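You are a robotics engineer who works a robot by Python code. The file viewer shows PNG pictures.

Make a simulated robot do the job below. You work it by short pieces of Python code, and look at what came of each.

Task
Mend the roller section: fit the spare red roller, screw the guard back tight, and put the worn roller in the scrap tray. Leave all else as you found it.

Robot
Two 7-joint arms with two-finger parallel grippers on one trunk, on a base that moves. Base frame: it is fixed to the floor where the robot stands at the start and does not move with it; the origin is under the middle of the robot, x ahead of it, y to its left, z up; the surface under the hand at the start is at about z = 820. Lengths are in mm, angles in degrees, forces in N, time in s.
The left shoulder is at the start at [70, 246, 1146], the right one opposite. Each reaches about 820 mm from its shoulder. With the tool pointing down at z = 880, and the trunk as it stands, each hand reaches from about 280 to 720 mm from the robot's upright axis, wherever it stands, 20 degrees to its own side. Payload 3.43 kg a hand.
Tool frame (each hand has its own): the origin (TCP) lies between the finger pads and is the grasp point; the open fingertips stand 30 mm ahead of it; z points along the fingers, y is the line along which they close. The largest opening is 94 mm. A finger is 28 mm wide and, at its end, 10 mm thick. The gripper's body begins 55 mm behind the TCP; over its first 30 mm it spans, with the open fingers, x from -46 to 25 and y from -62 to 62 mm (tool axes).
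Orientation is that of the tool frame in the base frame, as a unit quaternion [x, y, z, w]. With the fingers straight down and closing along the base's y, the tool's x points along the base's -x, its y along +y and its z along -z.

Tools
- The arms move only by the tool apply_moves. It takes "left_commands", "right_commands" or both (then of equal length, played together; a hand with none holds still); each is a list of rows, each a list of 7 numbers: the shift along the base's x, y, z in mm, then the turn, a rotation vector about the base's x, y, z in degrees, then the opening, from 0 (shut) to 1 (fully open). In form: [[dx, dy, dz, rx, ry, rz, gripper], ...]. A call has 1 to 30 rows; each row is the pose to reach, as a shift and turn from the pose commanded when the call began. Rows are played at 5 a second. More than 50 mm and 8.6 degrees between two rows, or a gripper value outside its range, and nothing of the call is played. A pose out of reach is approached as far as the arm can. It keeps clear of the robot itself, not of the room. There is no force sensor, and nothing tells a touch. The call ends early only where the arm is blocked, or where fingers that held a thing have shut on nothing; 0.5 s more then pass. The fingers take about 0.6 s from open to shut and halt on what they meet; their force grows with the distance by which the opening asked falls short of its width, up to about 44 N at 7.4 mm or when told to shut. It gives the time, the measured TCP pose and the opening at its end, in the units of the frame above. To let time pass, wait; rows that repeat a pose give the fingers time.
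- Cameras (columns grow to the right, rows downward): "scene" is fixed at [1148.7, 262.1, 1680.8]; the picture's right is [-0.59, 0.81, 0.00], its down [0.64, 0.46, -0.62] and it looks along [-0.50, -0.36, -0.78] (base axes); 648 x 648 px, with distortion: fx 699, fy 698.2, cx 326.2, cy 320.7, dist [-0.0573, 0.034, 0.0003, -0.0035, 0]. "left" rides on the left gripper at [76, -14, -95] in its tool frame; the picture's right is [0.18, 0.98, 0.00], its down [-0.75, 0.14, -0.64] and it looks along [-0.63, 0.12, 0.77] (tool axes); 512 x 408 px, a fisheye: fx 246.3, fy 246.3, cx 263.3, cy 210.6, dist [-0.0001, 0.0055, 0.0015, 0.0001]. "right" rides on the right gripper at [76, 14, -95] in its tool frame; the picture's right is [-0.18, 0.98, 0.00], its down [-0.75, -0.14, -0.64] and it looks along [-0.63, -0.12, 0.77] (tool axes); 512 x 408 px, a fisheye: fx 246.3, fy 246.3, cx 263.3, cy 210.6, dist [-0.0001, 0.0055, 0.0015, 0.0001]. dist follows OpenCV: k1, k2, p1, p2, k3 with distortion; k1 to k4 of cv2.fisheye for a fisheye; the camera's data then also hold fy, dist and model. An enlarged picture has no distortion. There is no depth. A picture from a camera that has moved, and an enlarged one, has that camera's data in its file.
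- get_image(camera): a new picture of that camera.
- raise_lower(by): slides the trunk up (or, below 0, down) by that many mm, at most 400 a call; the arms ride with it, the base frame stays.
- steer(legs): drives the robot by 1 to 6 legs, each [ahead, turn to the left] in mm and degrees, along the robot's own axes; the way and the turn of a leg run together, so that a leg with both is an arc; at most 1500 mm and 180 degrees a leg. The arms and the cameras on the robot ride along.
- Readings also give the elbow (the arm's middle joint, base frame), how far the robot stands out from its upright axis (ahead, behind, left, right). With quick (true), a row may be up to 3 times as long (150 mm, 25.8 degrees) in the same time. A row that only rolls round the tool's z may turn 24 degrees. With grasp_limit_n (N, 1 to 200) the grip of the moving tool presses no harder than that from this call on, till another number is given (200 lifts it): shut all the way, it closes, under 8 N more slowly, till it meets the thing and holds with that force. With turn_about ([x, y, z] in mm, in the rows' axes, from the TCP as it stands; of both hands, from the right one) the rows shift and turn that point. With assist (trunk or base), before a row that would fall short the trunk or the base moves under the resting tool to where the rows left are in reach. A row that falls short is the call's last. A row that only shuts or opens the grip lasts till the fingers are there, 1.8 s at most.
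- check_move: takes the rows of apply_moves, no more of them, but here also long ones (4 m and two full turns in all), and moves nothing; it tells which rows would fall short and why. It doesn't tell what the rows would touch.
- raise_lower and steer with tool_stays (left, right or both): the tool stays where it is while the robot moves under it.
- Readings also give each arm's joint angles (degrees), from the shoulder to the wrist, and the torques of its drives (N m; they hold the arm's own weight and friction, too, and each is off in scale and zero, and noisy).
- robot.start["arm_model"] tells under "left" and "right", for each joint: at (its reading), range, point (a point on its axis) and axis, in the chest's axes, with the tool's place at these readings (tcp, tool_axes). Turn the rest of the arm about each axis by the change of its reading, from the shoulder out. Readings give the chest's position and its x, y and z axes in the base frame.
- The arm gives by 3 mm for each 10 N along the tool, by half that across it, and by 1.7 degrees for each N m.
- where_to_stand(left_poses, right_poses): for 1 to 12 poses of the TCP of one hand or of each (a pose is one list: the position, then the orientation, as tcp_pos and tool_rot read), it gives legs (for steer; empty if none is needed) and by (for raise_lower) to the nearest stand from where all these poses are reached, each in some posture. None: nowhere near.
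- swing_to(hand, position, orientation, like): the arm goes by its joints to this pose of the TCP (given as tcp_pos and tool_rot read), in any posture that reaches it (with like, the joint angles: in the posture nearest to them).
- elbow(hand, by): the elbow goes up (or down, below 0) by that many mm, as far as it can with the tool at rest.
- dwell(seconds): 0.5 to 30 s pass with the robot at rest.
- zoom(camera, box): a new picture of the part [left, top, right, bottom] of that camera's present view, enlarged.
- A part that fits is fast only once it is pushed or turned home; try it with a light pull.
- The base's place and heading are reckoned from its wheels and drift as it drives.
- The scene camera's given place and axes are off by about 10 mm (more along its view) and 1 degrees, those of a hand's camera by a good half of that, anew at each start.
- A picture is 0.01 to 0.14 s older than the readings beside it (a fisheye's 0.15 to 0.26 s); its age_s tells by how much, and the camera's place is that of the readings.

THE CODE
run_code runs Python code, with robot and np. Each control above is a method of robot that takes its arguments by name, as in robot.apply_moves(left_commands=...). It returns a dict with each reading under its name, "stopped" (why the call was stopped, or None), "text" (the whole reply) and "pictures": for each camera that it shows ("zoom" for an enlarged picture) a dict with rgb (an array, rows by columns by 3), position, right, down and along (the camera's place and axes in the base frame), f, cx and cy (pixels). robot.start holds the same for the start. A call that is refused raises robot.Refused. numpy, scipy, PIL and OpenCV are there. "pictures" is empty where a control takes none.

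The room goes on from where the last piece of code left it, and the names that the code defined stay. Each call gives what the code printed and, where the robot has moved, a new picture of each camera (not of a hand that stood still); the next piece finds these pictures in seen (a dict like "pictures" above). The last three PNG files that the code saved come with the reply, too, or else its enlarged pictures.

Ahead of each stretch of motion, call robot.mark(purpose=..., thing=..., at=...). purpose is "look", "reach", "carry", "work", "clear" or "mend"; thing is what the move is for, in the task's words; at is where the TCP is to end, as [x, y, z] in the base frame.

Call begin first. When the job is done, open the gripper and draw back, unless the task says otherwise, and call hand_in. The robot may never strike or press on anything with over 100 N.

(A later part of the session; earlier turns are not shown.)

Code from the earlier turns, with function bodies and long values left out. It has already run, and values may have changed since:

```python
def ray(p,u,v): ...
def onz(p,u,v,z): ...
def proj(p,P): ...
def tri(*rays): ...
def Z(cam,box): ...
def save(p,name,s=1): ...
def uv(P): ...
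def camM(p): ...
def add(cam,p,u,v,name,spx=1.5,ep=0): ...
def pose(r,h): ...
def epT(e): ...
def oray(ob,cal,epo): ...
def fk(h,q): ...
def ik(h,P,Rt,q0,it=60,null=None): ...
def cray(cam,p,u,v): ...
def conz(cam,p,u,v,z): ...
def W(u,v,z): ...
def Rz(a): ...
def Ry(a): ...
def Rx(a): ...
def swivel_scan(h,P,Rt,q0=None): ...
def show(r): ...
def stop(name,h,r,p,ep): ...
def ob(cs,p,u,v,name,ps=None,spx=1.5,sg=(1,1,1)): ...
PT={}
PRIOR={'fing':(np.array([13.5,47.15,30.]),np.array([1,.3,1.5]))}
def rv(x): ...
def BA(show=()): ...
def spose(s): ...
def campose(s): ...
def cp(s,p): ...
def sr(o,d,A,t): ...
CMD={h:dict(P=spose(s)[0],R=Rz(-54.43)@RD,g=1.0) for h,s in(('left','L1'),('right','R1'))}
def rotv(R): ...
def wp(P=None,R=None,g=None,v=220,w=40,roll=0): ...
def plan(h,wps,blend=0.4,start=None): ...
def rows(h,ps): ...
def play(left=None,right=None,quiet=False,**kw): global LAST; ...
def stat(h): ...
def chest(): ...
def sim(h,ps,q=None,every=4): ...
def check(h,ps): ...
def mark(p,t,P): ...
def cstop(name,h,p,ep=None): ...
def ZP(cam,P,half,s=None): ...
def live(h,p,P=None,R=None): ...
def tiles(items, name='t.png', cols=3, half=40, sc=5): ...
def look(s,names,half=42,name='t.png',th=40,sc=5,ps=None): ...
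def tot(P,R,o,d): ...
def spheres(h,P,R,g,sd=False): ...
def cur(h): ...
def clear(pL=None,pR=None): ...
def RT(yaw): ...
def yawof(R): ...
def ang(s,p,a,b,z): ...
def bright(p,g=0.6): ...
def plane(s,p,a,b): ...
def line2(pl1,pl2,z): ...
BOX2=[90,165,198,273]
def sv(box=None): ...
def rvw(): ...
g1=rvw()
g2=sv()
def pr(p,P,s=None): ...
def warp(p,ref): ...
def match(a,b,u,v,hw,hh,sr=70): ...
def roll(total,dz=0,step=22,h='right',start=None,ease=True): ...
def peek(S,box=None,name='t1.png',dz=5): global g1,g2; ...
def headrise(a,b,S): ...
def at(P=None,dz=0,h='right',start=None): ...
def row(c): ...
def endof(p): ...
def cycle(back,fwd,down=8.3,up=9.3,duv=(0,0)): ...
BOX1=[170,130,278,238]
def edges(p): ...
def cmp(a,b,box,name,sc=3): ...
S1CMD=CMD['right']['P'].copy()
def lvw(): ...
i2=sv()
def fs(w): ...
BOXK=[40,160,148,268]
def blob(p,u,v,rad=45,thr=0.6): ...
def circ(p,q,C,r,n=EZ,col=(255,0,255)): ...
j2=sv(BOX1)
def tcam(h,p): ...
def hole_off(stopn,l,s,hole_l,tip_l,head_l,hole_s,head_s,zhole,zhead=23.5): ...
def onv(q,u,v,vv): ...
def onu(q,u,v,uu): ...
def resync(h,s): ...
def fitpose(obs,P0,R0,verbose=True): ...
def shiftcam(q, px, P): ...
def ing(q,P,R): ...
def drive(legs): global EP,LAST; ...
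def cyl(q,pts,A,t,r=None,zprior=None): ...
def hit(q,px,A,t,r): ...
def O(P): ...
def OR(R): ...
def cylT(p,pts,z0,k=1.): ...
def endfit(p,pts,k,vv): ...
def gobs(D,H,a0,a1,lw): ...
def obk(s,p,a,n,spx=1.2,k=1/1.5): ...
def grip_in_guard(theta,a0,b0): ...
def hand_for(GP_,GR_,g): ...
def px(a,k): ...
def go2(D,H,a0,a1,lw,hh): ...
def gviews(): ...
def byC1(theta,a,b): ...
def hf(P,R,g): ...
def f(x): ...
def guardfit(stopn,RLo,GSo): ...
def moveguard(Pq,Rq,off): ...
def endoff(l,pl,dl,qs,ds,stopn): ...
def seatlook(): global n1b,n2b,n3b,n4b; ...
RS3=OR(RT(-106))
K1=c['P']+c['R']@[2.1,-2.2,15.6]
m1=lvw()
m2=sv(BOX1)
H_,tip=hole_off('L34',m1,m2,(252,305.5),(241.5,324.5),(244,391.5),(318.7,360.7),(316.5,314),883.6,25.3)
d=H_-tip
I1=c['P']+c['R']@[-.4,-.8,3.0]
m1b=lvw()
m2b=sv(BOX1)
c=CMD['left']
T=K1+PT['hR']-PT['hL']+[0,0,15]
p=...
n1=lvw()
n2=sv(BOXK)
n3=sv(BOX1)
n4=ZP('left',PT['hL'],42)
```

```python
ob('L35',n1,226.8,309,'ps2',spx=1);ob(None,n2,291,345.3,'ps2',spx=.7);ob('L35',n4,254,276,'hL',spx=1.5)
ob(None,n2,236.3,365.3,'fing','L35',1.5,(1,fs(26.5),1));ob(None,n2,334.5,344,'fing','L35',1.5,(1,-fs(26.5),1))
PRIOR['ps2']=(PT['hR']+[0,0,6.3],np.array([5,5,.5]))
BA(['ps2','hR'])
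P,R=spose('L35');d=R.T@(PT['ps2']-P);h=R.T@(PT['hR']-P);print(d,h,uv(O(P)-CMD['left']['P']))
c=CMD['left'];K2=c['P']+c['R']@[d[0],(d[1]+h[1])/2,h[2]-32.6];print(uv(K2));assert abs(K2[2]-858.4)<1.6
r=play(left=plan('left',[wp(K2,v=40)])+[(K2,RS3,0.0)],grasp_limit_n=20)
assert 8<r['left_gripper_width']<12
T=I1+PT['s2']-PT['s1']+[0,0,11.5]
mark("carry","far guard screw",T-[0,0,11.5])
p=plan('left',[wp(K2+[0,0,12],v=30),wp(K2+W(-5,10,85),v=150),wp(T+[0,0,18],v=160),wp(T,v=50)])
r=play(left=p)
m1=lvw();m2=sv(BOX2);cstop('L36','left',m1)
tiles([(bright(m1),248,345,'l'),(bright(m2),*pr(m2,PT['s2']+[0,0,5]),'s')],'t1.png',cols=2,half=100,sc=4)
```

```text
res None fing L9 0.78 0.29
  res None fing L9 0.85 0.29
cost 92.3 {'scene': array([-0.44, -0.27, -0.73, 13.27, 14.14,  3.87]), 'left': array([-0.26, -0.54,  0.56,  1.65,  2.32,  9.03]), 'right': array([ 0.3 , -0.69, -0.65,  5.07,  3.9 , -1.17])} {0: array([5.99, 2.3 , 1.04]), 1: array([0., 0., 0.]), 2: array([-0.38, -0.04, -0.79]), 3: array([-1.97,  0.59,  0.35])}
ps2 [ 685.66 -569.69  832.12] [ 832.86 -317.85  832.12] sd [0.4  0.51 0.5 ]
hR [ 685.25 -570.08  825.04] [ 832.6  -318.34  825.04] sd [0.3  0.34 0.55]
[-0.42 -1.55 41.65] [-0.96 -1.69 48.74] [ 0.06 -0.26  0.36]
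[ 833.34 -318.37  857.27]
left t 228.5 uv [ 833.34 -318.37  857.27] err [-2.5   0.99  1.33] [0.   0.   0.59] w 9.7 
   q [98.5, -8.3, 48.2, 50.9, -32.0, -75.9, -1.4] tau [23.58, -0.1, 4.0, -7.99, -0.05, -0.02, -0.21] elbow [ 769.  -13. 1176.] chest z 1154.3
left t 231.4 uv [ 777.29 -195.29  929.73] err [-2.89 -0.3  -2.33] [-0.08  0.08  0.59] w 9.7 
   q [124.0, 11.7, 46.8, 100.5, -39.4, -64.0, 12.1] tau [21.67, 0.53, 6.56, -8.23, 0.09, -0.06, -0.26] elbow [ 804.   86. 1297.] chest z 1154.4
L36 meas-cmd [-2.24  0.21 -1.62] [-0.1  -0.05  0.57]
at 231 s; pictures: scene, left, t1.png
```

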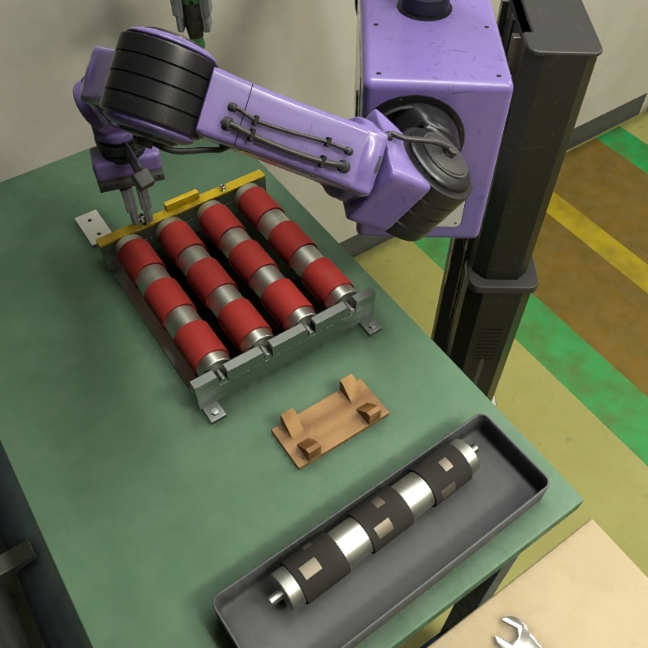

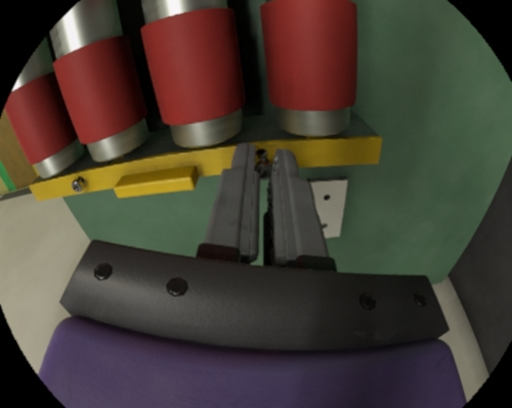

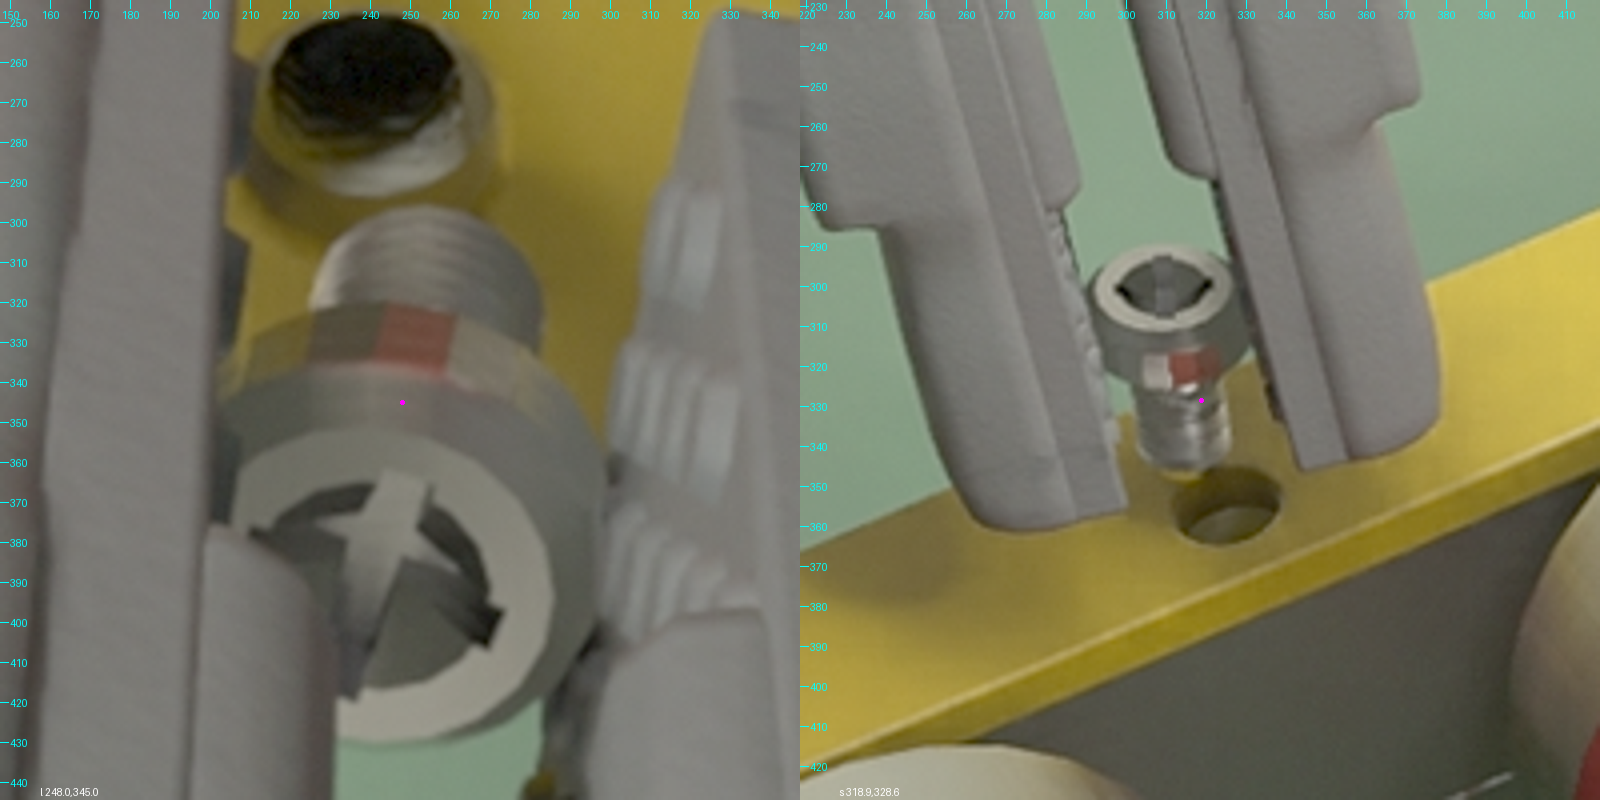

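```python
H_,tip=hole_off('L36',m1,m2,(240,278.7),(254,322.5),(242.5,391),(324.8,354.5),(309.3,300),883.4,25.3)
c=CMD['left'];d=H_-tip;assert abs(d[0])<3.5 and abs(d[1])<3
Rn=c['R']@Rx(5.0);print('tip dir',Rx(5.0)@(tip-[-.3,.05,25.3]))
tipw=c['P']+c['R']@(tip+[d[0],d[1],0]);base_=tipw-Rn@tip
dn=H_[2]-25.3-9.2
I2=base_-[0,0,dn+1.0]
r=play(left=plan('left',[wp(base_-[0,0,1],Rn,v=8,w=12),wp(I2,v=9)]))
m1b=lvw();m2b=sv(BOX2)
print('screw in hand',match(m1,m1b,245,390,35,35,15))
tiles([(bright(m1b),248,345,'l'),(bright(m2b),*pr(m2,PT['s2']+[0,0,5]),'s'),(bright(i2),*pr(m2,PT['s2']+[0,0,5]),'when loose')],'t1.png',cols=3,half=60,sc=4)
```

```text
z0 44.71 hole [ 2.46 -0.68 43.47] tip [ 0.93  1.08 37.3 ] head [-0.1  0.1 25.3] res [-3.55 -0.98 -1.78]
tip dir [ 1.23 -0.02 12.04]
left t 233.4 uv [ 779.15 -194.24  919.72] err [-1.09 -0.62 -0.62] [-0.04 -0.07  0.19] w 9.7 
   q [119.9, 13.5, 48.2, 97.3, -35.7, -67.2, 8.2] tau [22.12, 1.69, 7.18, -6.8, 0.15, -0.2, -0.14] elbow [ 815.   91. 1279.] chest z 1154.0
screw in hand (array([ 0.03, -0.  ]), 1.0)
at 233 s; pictures: scene, left, t1.png
```

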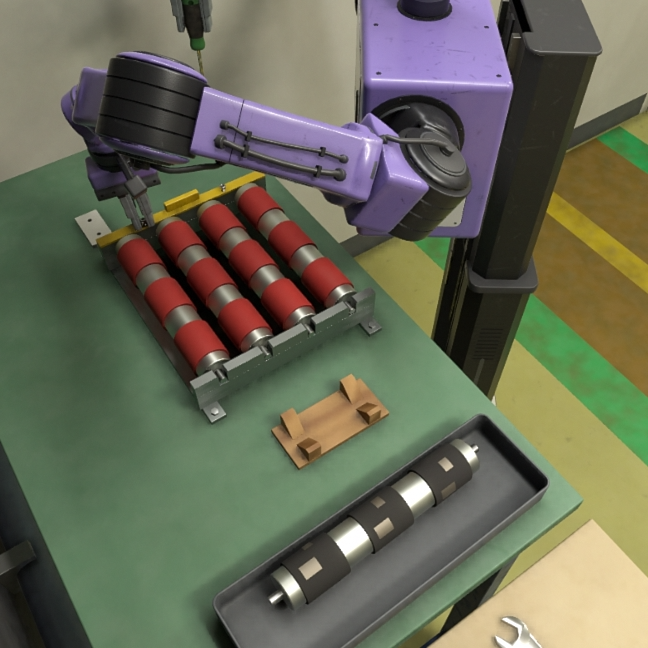

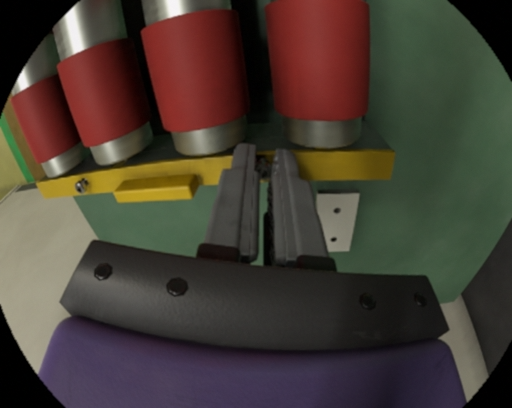

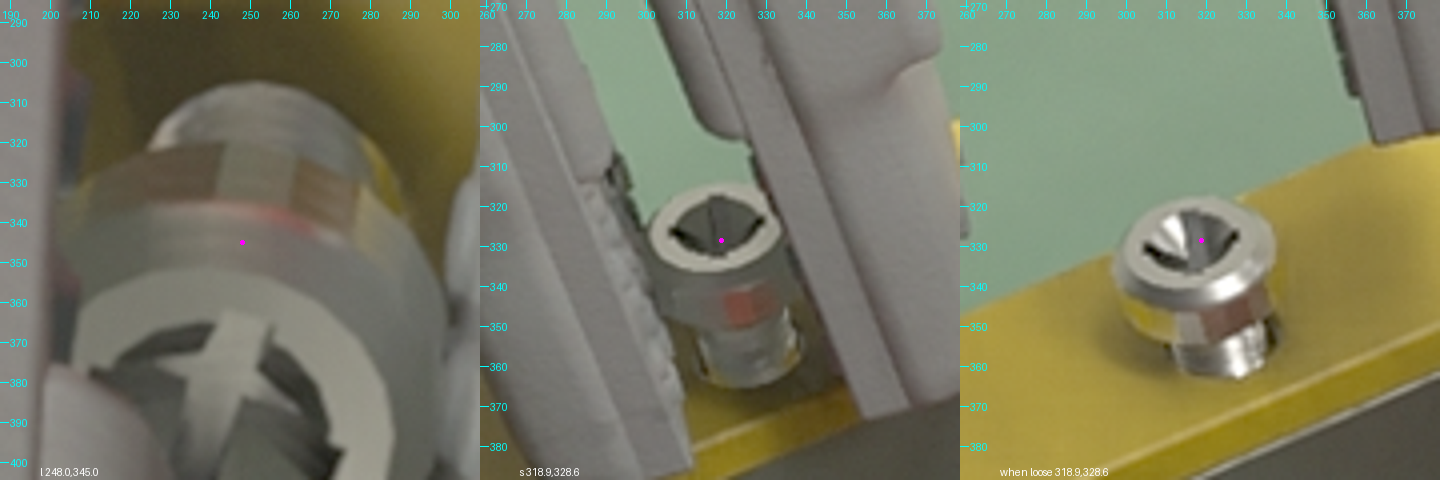

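```python
c=CMD['left'];I2=c['P']+W(-.1,-.4,-1.5)
r=play(left=[(I2,c['R'],0.)],quiet=True)
mark("clear","far guard screw",O(W(1015,-170,1030)))
r=play(left=[(I2,c['R'],0.27)],quiet=True)
pL=plan('left',[wp(I2+[0,0,18],v=70),wp(I2+W(40,5,55),v=160),wp(O(W(1017,-170,1030)),RT(0),v=200,w=42)])
T=O(S1CMD)+W(1.0,-.8,0);T[2]=1072
pR=[cur('right')]*7+plan('right',[wp([T[0],T[1],1088],RT(210),v=160),wp(T,v=50)])
clear(pL,pR)
mark("reach","near guard screw",T)
r=play(left=pL,right=pR,grasp_limit_n=200)
peek(PT['s1'],BOX1,dz=10);cstop('R37','right',g1);n3=sv(BOX2)
tiles([(bright(n3),*pr(n3,PT['s2']+[0,0,5]),'s2')],'t2.png',half=45,sc=6)
```

```text
hand gap [160, 159, 167, 181, 196, 210, 223, 231, 224, 216, 208, 190, 171, 160, 154, 159, 169, 173]
left t 238.9 uv [1018.56 -172.07 1030.  ] err [-2.    0.97 -0.5 ] [ 0.24 -0.08  0.3 ] w 25.8 
   q [123.2, 7.8, 24.5, 54.8, -0.1, -87.5, 77.3] tau [28.7, -1.76, 3.48, -12.09, 0.07, -0.04, -0.23] elbow [ 801.   76. 1289.] chest z 1153.9
right t 238.9 uv [ 633.18 -196.21 1072.  ] err [-1.88  1.37  0.8 ] [0.16 0.2  0.2 ] w 32.2 
   q [94.1, 31.0, 105.7, 121.4, -30.4, -129.7, -106.8] tau [12.75, 0.31, 6.75, -1.2, -0.04, -0.09, 0.02] elbow [ 430. -455. 1180.] chest z 1153.9
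R37 meas-cmd [-2.86  0.27  0.4 ] [0.18 0.21 0.28]
at 239 s; pictures: scene, right, left, t1.png, t2.png
```

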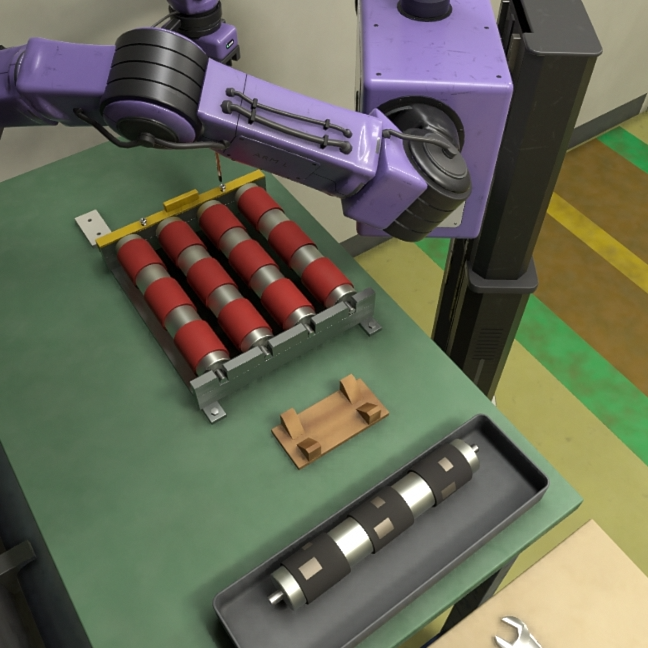

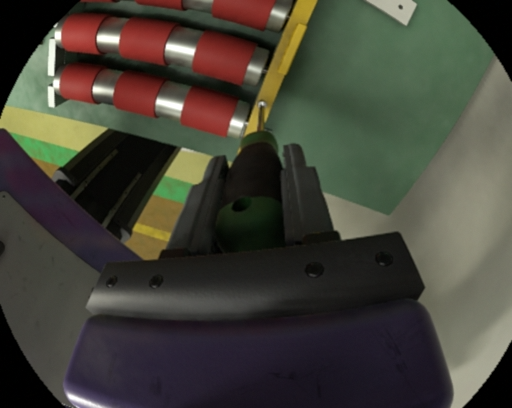

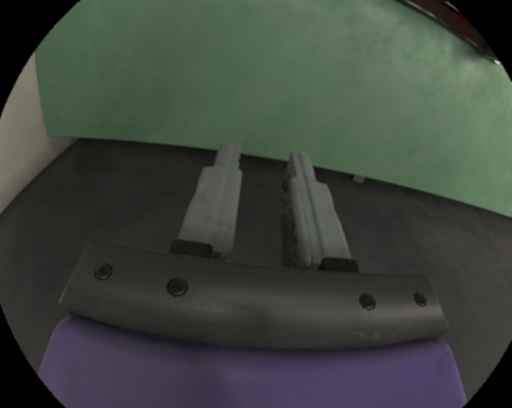

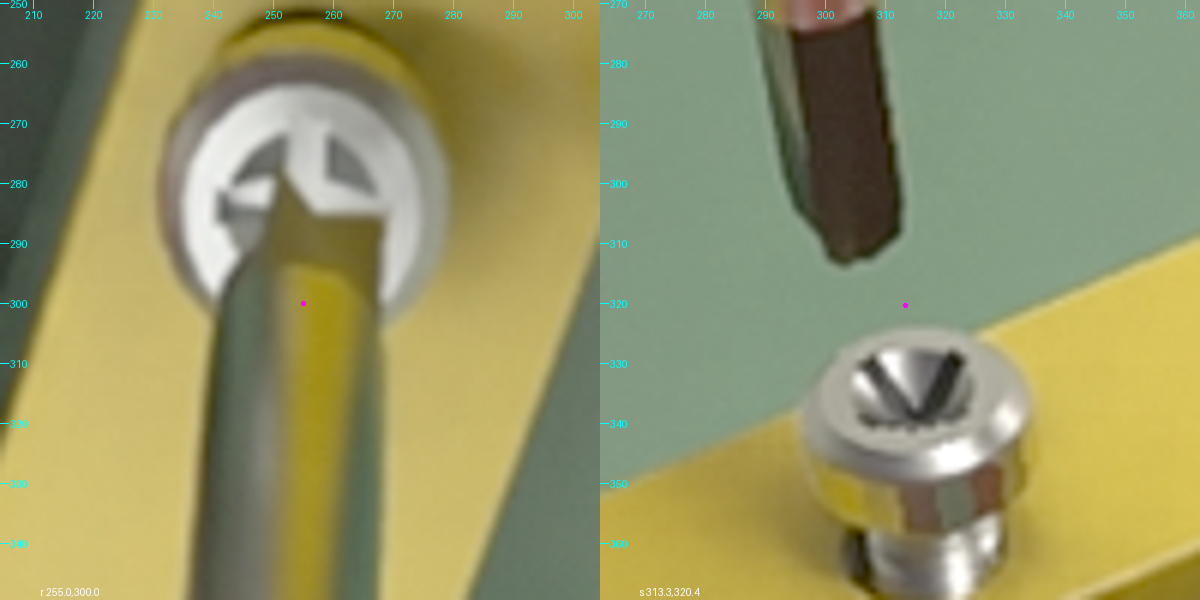

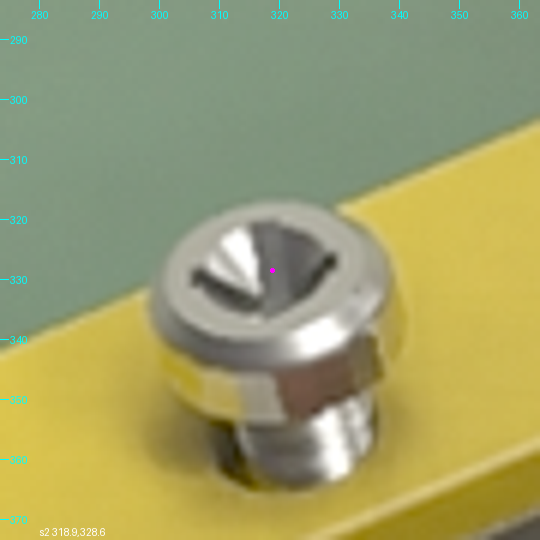

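```python
print(BOX1,BOX2)
peek(PT['s1'],BOX1,dz=8)
a=robot.get_image(camera='right')['pictures']['right'];b=robot.get_image(camera='scene')['pictures']['scene']
from PIL import Image
Image.fromarray(a['rgb']).resize((1024,816),Image.LANCZOS).save('t2.png');Image.fromarray(b['rgb']).resize((972,972),Image.LANCZOS).save('t3.png')
stat('right')
```

```text
[170, 130, 278, 238] [90, 165, 198, 273]
right t 238.9 uv [ 633.18 -196.21 1072.  ] err [-1.88  1.37  0.8 ] [0.16 0.2  0.2 ] w 32.2 
   q [94.1, 31.0, 105.7, 121.4, -30.4, -129.7, -106.8] tau [12.75, 0.31, 6.75, -1.2, -0.04, -0.09, 0.02] elbow [ 430. -455. 1180.] chest z 1153.9
at 239 s; pictures: t1.png, t2.png, t3.png
```

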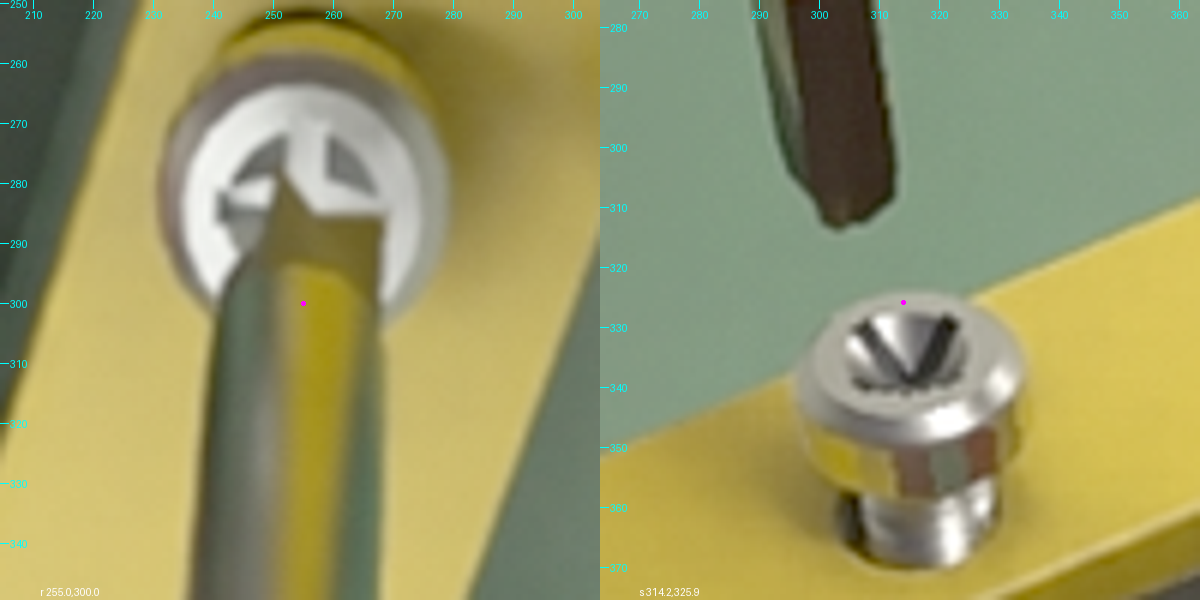

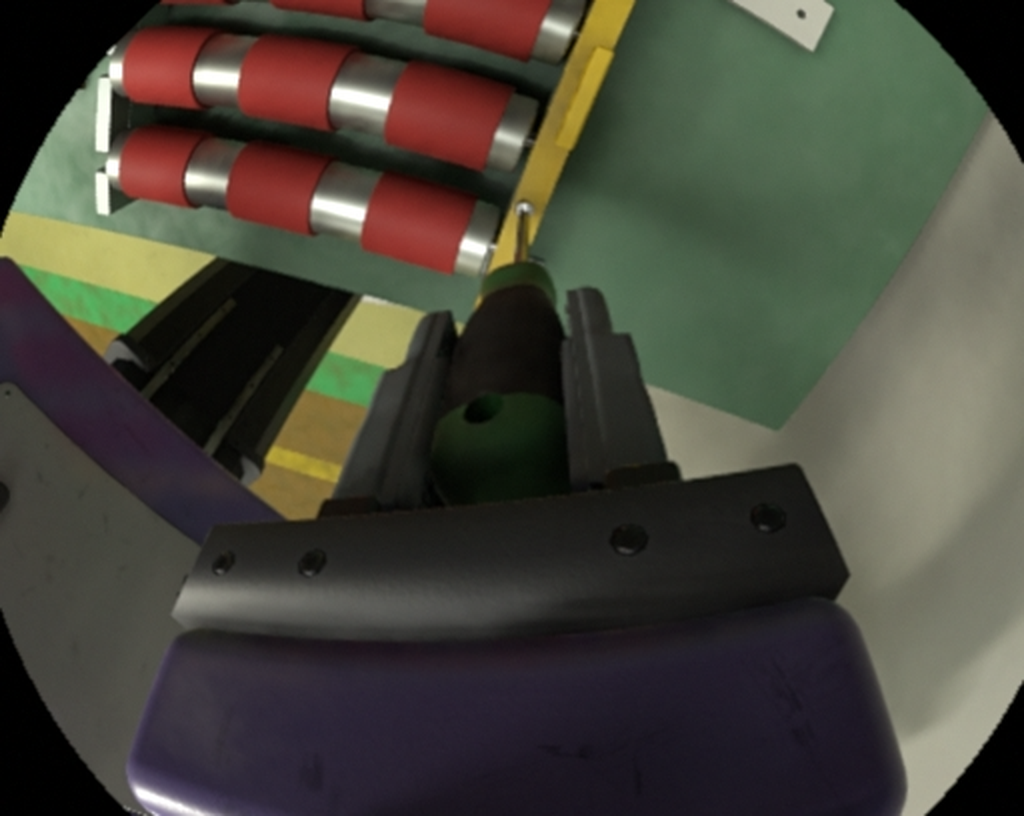

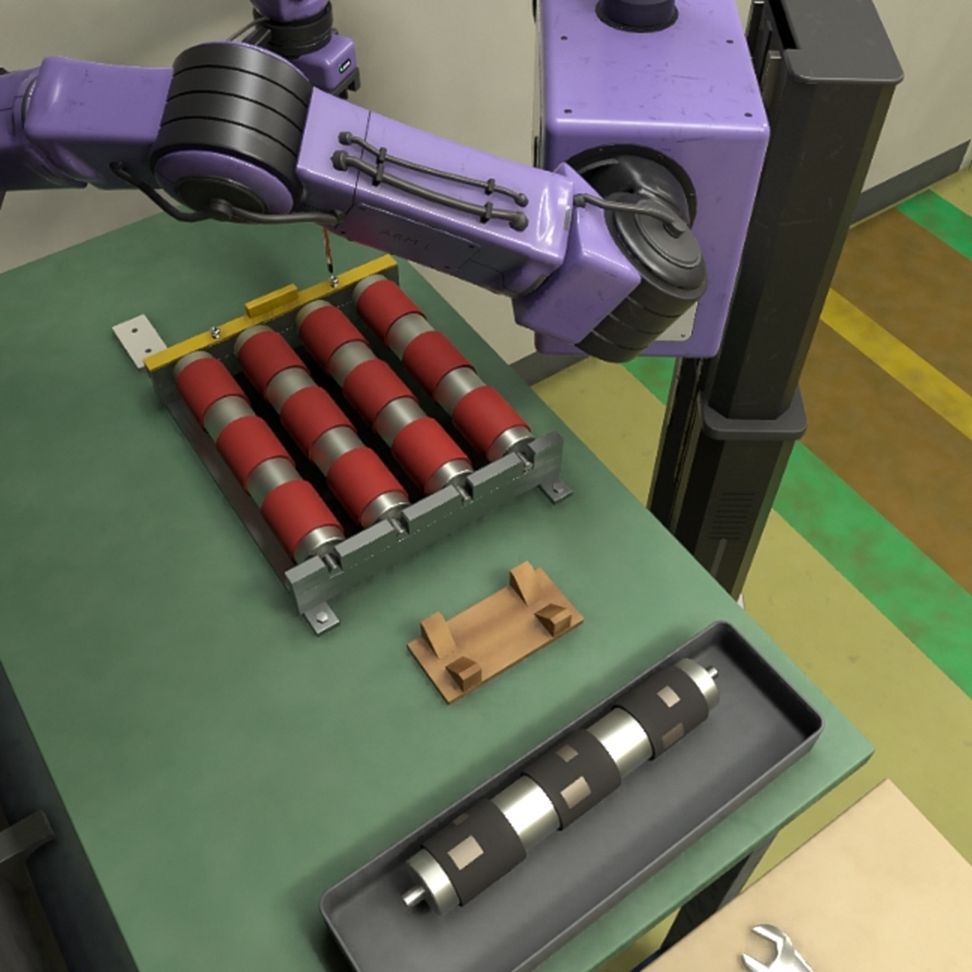

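```python
ECC=np.array([2.5,0,0.])
def axis_of(c): return c['P']+c['R']@ECC
def trow(A,yaw,g=None,ecc=None):
    R=RT(yaw);return (np.array(A,float)-R@(ECC if ecc is None else ecc),R,CMD['right']['g'] if g is None else g)
def tturn(A0,y0,A1,y1,step=22.5,ease=True):
    n=int(np.ceil(abs(y1-y0)/step))+(1 if ease else 0);w=np.ones(n)
    if ease: w[0]=w[-1]=.5
    s=np.cumsum(w)/w.sum()
    return [trow(A0+(A1-A0)*k,y0+(y1-y0)*k) for k in s]
print(yawof(CMD['right']['R']),rotv(CMD['right']['R']@RT(210).T),CMD['right']['g'])
for d in [(1,0,0),(0,1,0),(0,0,1)]: print(d,pr(g2,PT['s1']+W(*d))-pr(g2,PT['s1']))
gL1=g2
A0=axis_of(CMD['right']);A1=W(633.25,-196.15,1066.0);YAW=280
p=tturn(A0,210,A1,YAW)
sim('right',p,every=1);clear(None,p)
mark('reach','near guard screw',p[-1][0])
r=play(right=p,quick=True)
peek(PT['s1'],BOX1,dz=8)
```

```text
-149.99999999999983 [0. 0. 0.] 0.0
(1, 0, 0) [-3.13  1.35]
(0, 1, 0) [1.76 1.98]
(0, 0, 1) [-0.4  -2.73]
0 [  92.   31.  107.  122.  -30. -132. -114.] 0.0 elbow [ 432. -450. 1171.] wrist [ 633. -197. 1261.]
1 [  88.   30.  111.  122.  -29. -137. -127.] 0.0 elbow [ 436. -449. 1155.] wrist [ 633. -198. 1260.]
2 [  84.   29.  114.  122.  -27. -143. -140.] 0.0 elbow [ 440. -446. 1139.] wrist [ 633. -198. 1258.]
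3 [  81.   28.  116.  122.  -25. -148. -153.] 0.0 elbow [ 444. -442. 1125.] wrist [ 634. -199. 1257.]
4 [  79.   27.  117.  122.  -23. -151. -159.] 0.0 elbow [ 446. -440. 1118.] wrist [ 634. -199. 1256.]
hand gap [179, 196, 207, 205, 205]
right t 240.4 uv [ 633.68 -198.61 1066.  ] err [-1.42  0.93 -0.2 ] [ 0.06  0.1  -0.09] w 32.2 
   q [80.5, 27.0, 117.1, 121.7, -23.0, -150.6, -159.6] tau [12.62, -0.01, 6.82, -0.25, -0.15, 0.03, 0.02] elbow [ 446. -440. 1120.] chest z 1152.0
at 240 s; pictures: scene, right, t1.png
```

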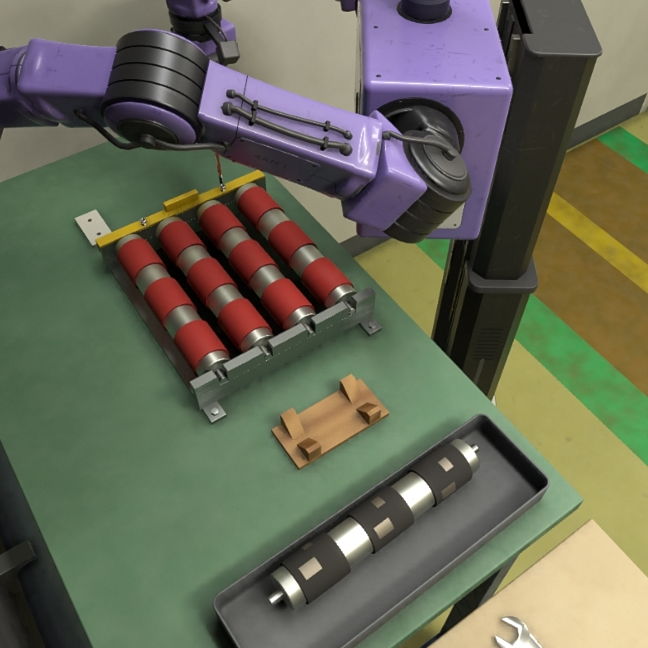

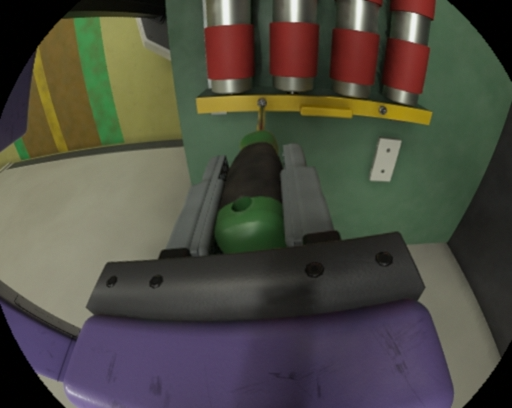

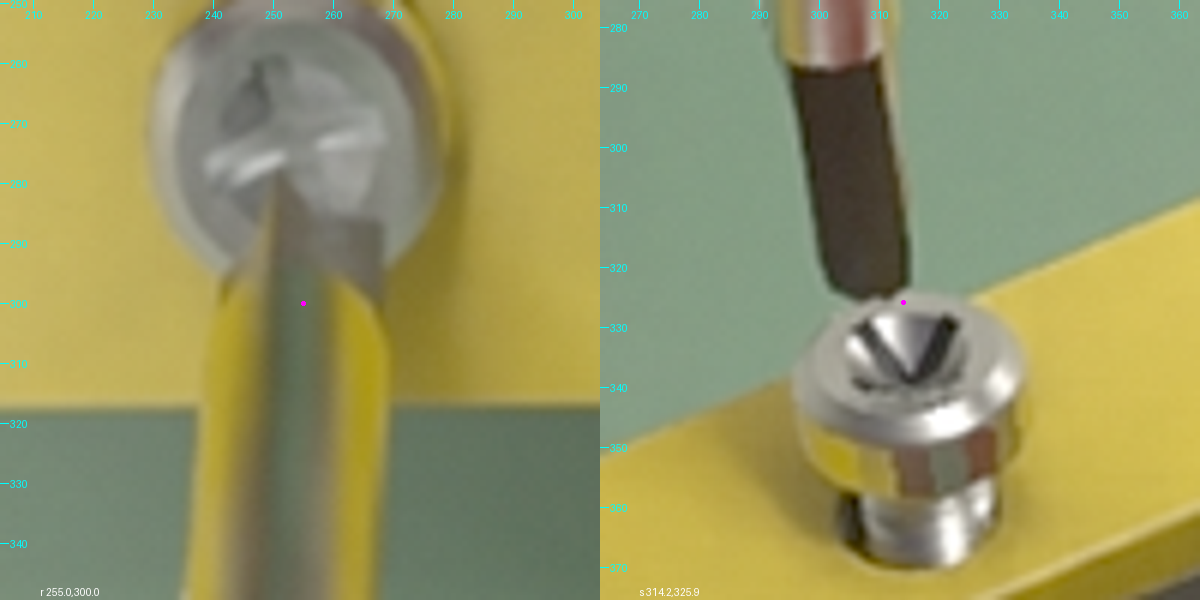

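```python
A1=W(632.7,-194.2,1064.0)
p=[trow(A1+[0,0,1.2],YAW),trow(A1,YAW)]
mark('reach','near guard screw',p[-1][0])
r=play(right=p)
peek(PT['s1'],BOX1,dz=8)
```

```text
right t 241.1 uv [ 633.13 -196.66 1064.  ] err [-1.92  0.21  0.3 ] [ 0.06  0.1  -0.25] w 32.2 
   q [80.2, 26.8, 117.0, 122.0, -23.5, -150.4, -159.3] tau [12.61, -0.46, 6.92, -0.43, -0.11, -0.1, 0.01] elbow [ 446. -438. 1121.] chest z 1152.0
at 241 s; pictures: scene, t1.png
```

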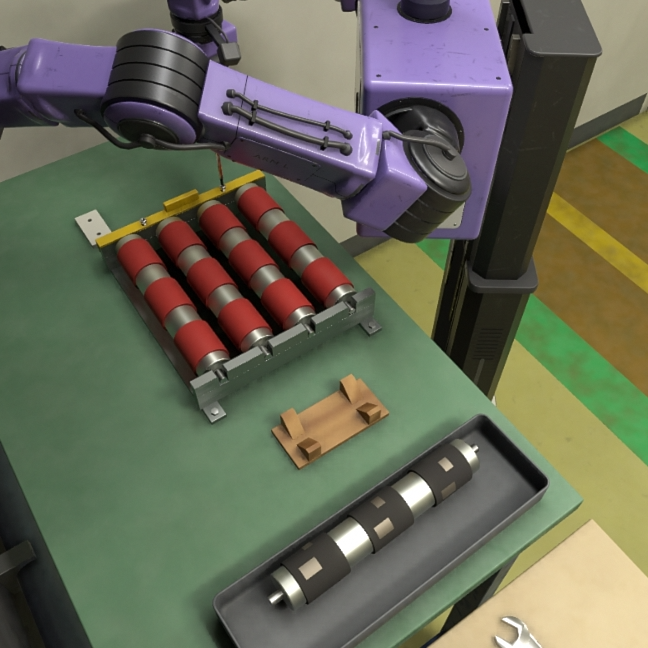

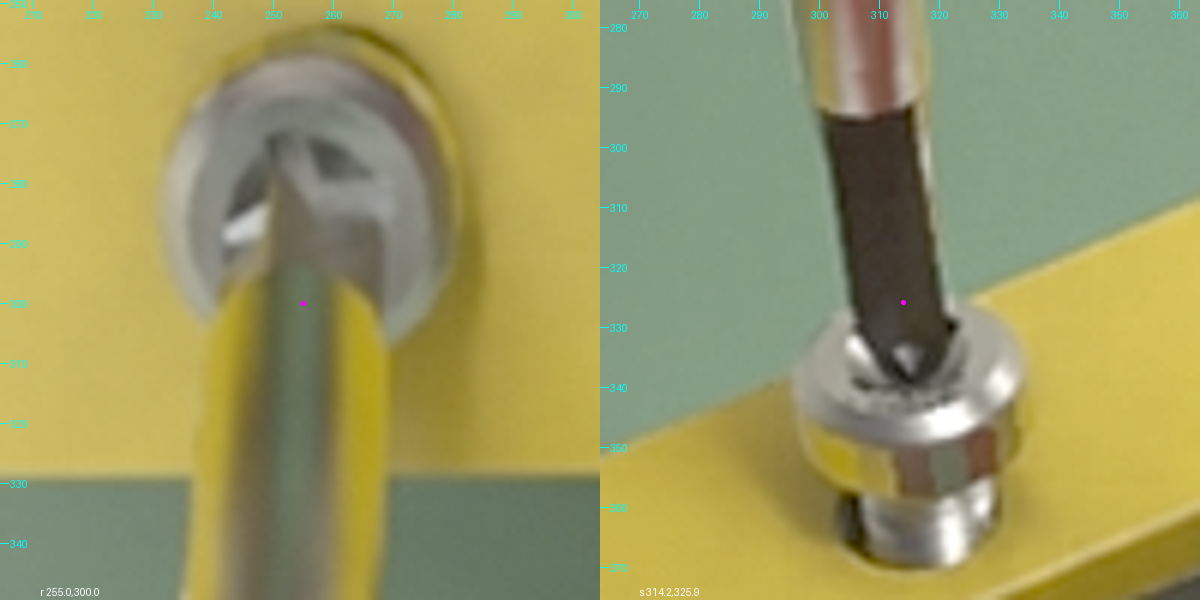

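```python
A1=W(632.8,-194.3,1057.0)
p=[trow(A1+[0,0,3.5],YAW),trow(A1,YAW)]
mark('work','near guard screw',p[-1][0])
r=play(right=p)
peek(PT['s1'],BOX1,dz=8);headrise(gL1,g2,PT['s1']+[0,0,4.7])
```

```text
right t 241.9 uv [ 633.23 -196.76 1057.  ] err [-1.31  1.93  3.5 ] [-0.31 -0.08 -0.25] w 32.2 
   q [79.6, 26.7, 116.7, 122.2, -24.3, -150.4, -159.3] tau [10.88, -1.06, 3.99, -0.49, 0.09, 0.18, 0.11] elbow [ 448. -438. 1118.] chest z 1152.2
head (array([-1.8 , -0.64]), 0.69) (array([0.13, 0.07]), 0.99) rise 0.14
at 242 s; pictures: scene, right, t1.png
```

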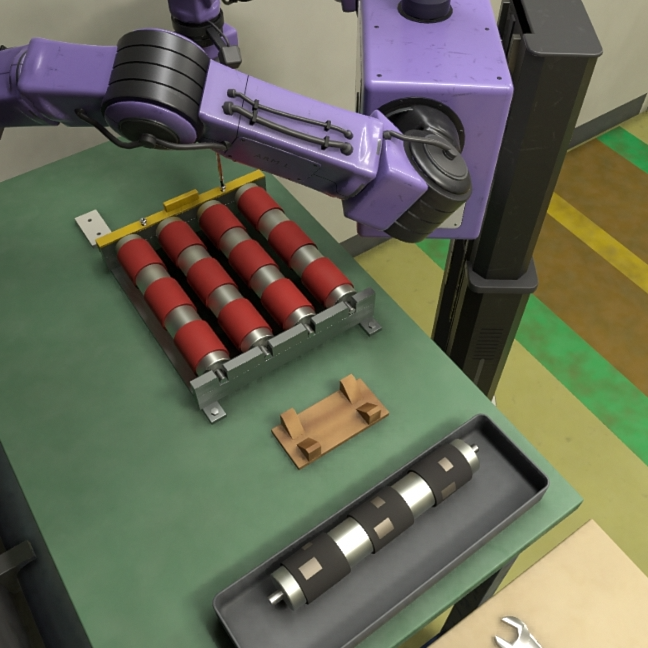

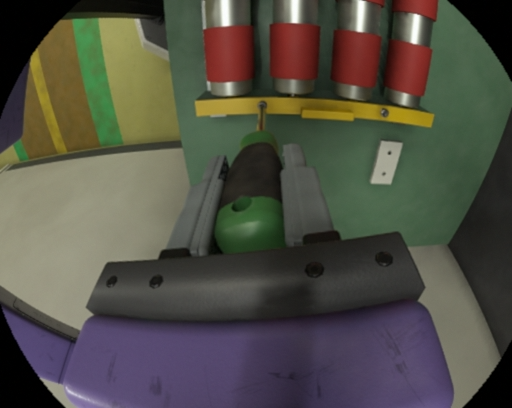

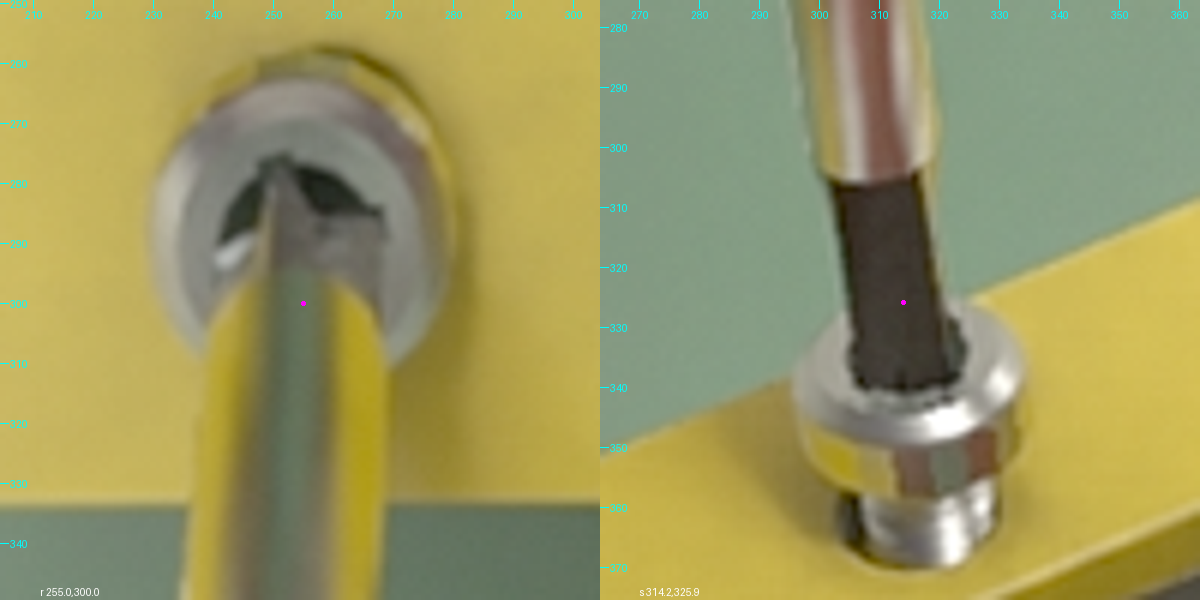

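```python
print(uv(O(PT['s1'])))
A2=W(632.8,-194.9,1056.2)
p=tturn(A1,280,A2,-90)
sim('right',p,every=3);clear(None,p)
mark('work','near guard screw',p[-1][0])
r=play(right=p,quick=True);A1=A2;YAW=-90
peek(PT['s1'],BOX1,dz=8);headrise(gL1,g2,PT['s1']+[0,0,4.7])
```

```text
[ 632.28 -194.16  887.62]
0 [  80.   28.  115.  122.  -27. -147. -152.] 0.0 elbow [ 443. -442. 1119.] wrist [ 633. -197. 1247.]
3 [  94.   32.  104.  123.  -34. -126. -102.] 0.0 elbow [ 426. -453. 1176.] wrist [ 630. -196. 1247.]
6 [ 108.   33.   91.  123.  -36. -110.  -49.] 0.0 elbow [ 413. -448. 1234.] wrist [ 631. -193. 1247.]
9 [123.  31.  78. 122. -34. -96.   6.] 0.0 elbow [ 399. -429. 1289.] wrist [ 633. -192. 1247.]
12 [138.  27.  64. 122. -29. -83.  59.] 0.0 elbow [ 384. -395. 1344.] wrist [ 635. -194. 1246.]
15 [153.  19.  51. 122. -19. -70. 108.] 0.0 elbow [ 368. -338. 1395.] wrist [ 634. -197. 1246.]
17 [160.  13.  46. 122. -11. -65. 131.] 0.0 elbow [ 361. -299. 1415.] wrist [ 633. -197. 1246.]
hand gap [206, 210, 185, 170, 170, 183, 207, 211, 206, 207, 214, 219, 214, 215, 220, 210, 206, 206]
right t 246.1 uv [ 632.8 -197.4 1056.2] err [-1.94  1.67  3.2 ] [ 0.12 -0.23  0.03] w 32.1 
   q [159.6, 13.7, 46.4, 122.7, -11.6, -65.4, 132.5] tau [6.77, 1.49, 1.14, -3.26, -0.11, -0.08, 0.08] elbow [ 360. -306. 1415.] chest z 1153.6
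head (array([-1.86,  2.1 ]), 0.71) (array([0.4 , 2.92]), 0.92) rise -0.85
at 246 s; pictures: scene, right, t1.png
```

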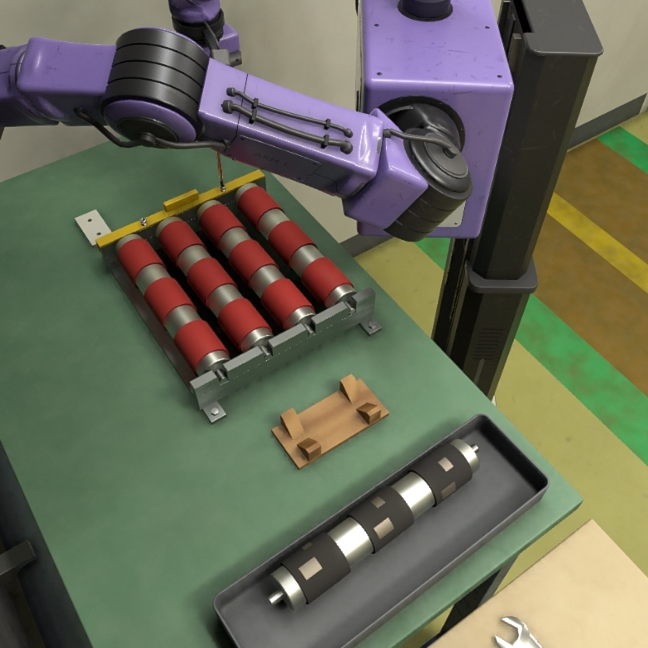

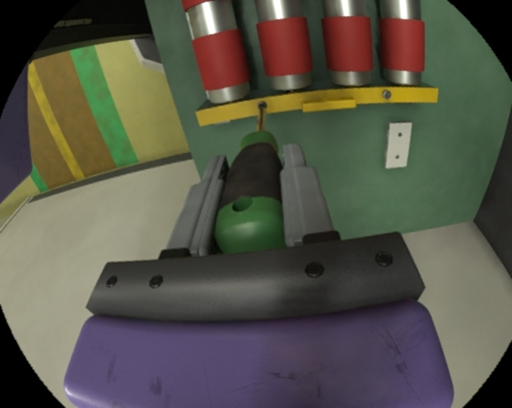

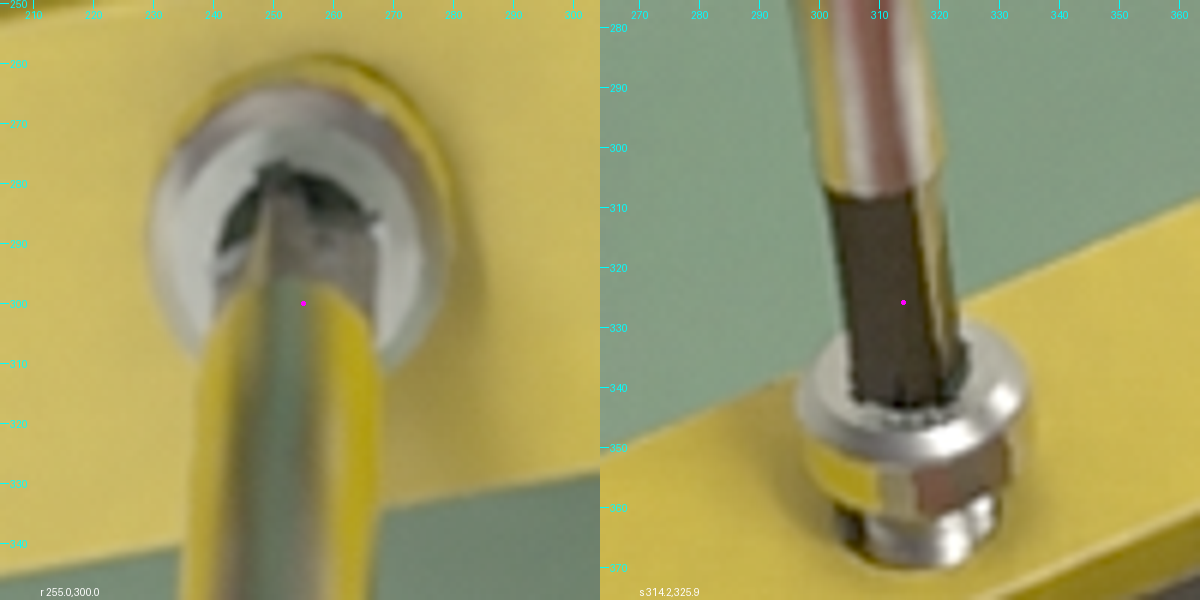

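```python
def rewind(y1,up=9.5,down=2.5,duv=(0,0)):
    global A1,YAW
    top=A1+[0,0,up];e=top+W(*duv,0)
    p=[trow(A1+[0,0,2],YAW+2),trow(A1+[0,0,6.5],YAW+2),trow(top,YAW+2)]+tturn(top,YAW+2,e,y1)
    A1=e-[0,0,down];YAW=y1
    return p+[trow(A1,YAW)]
def stroke(y1,down=7.2,drop=0.8,duv=(0,0),step=22.5):
    global A1,YAW
    b=A1+W(*duv,-down);e=b-[0,0,drop]
    p=([trow(b+[0,0,3.3],YAW),trow(b,YAW)] if down else [])+tturn(b,YAW,e,y1,step=step)
    A1=e;YAW=y1
    return p
ECC=np.array([2.1,-0.2,0])
p=rewind(274,duv=(0,0.7))
mark('work','near guard screw',p[-1][0])
r=play(right=p,quick=True)
peek(PT['s1'],BOX1,dz=8);headrise(gL1,g2,PT['s1']+[0,0,4.7])
```

```text
right t 250.7 uv [ 633.15 -196.28 1063.2 ] err [-1.22  2.08  0.7 ] [ 0.    0.   -0.12] w 32.1 
   q [80.3, 27.1, 116.3, 122.2, -24.9, -148.7, -154.9] tau [12.32, -0.74, 6.67, -0.55, -0.16, -0.16, 0.0] elbow [ 444. -443. 1122.] chest z 1153.7
head (array([0.55, 2.81]), 0.88) (array([0.44, 2.94]), 0.92) rise -1.05
at 251 s; pictures: scene, right, t1.png
```

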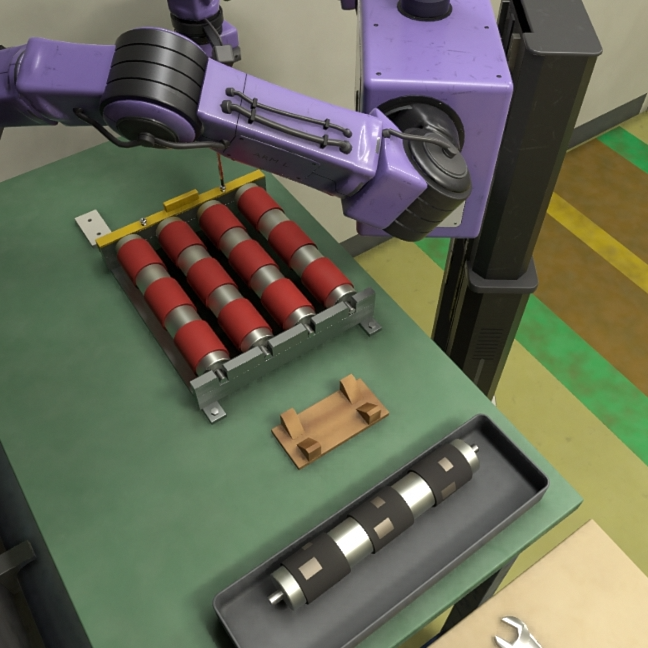

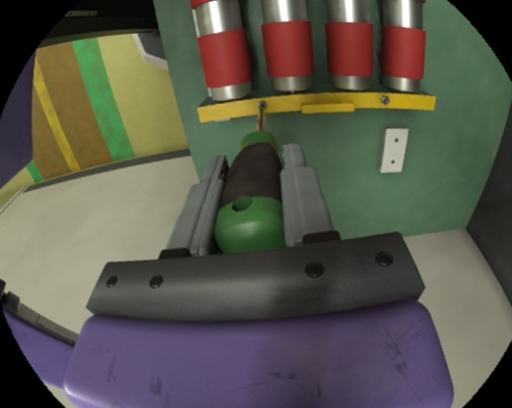

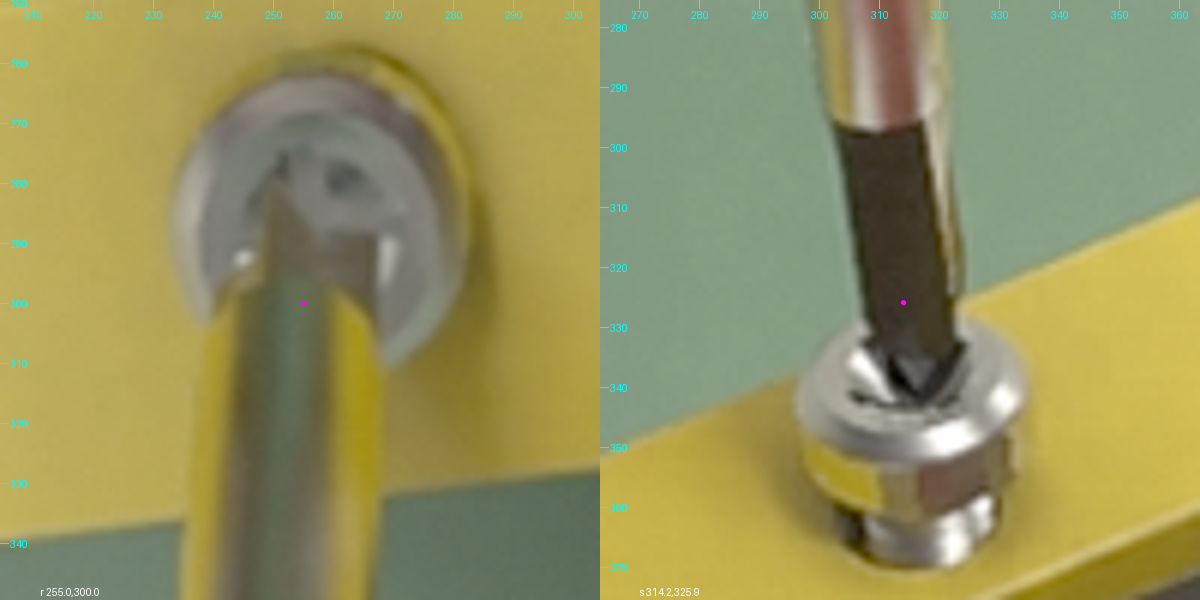

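```python
p=stroke(-98,duv=(0.5,-0.4))
mark('work','near guard screw',p[-1][0])
r=play(right=p,quick=True)
if not r['stopped']:
    ga=rvw();gb=sv(BOX1)
    p=rewind(266)
    r=play(right=p,quick=True)
    tiles([(bright(ga),255,300,'r'),(bright(gb),*pr(gb,PT['s1']+[0,0,8]),'s')],'t0.png',cols=2,half=50,sc=4)
peek(PT['s1'],BOX1,dz=8);headrise(gL1,g2,PT['s1']+[0,0,4.7])
```

```text
right t 255.2 uv [ 633.21 -196.71 1055.2 ] err [-1.13  2.66  3.5 ] [-0.16 -0.02  0.02] w 32.0 
   q [161.8, 11.0, 44.7, 122.5, -8.1, -63.9, 136.8] tau [7.91, 1.29, 1.43, -3.51, -0.02, -0.04, 0.06] elbow [ 359. -288. 1422.] chest z 1153.4
right t 260.1 uv [ 633.35 -196.71 1062.2 ] err [-1.77  1.97  1.  ] [-0.09  0.07 -0.17] w 32.0 
   q [81.7, 27.7, 114.6, 122.3, -27.1, -145.5, -149.5] tau [12.29, -1.08, 6.81, -0.23, -0.15, -0.08, -0.02] elbow [ 444. -443. 1130.] chest z 1154.0
head (array([0.88, 5.6 ]), 0.76) (array([0.94, 5.7 ]), 0.94) rise -2.06
at 260 s; pictures: scene, right, t0.png, t1.png
```

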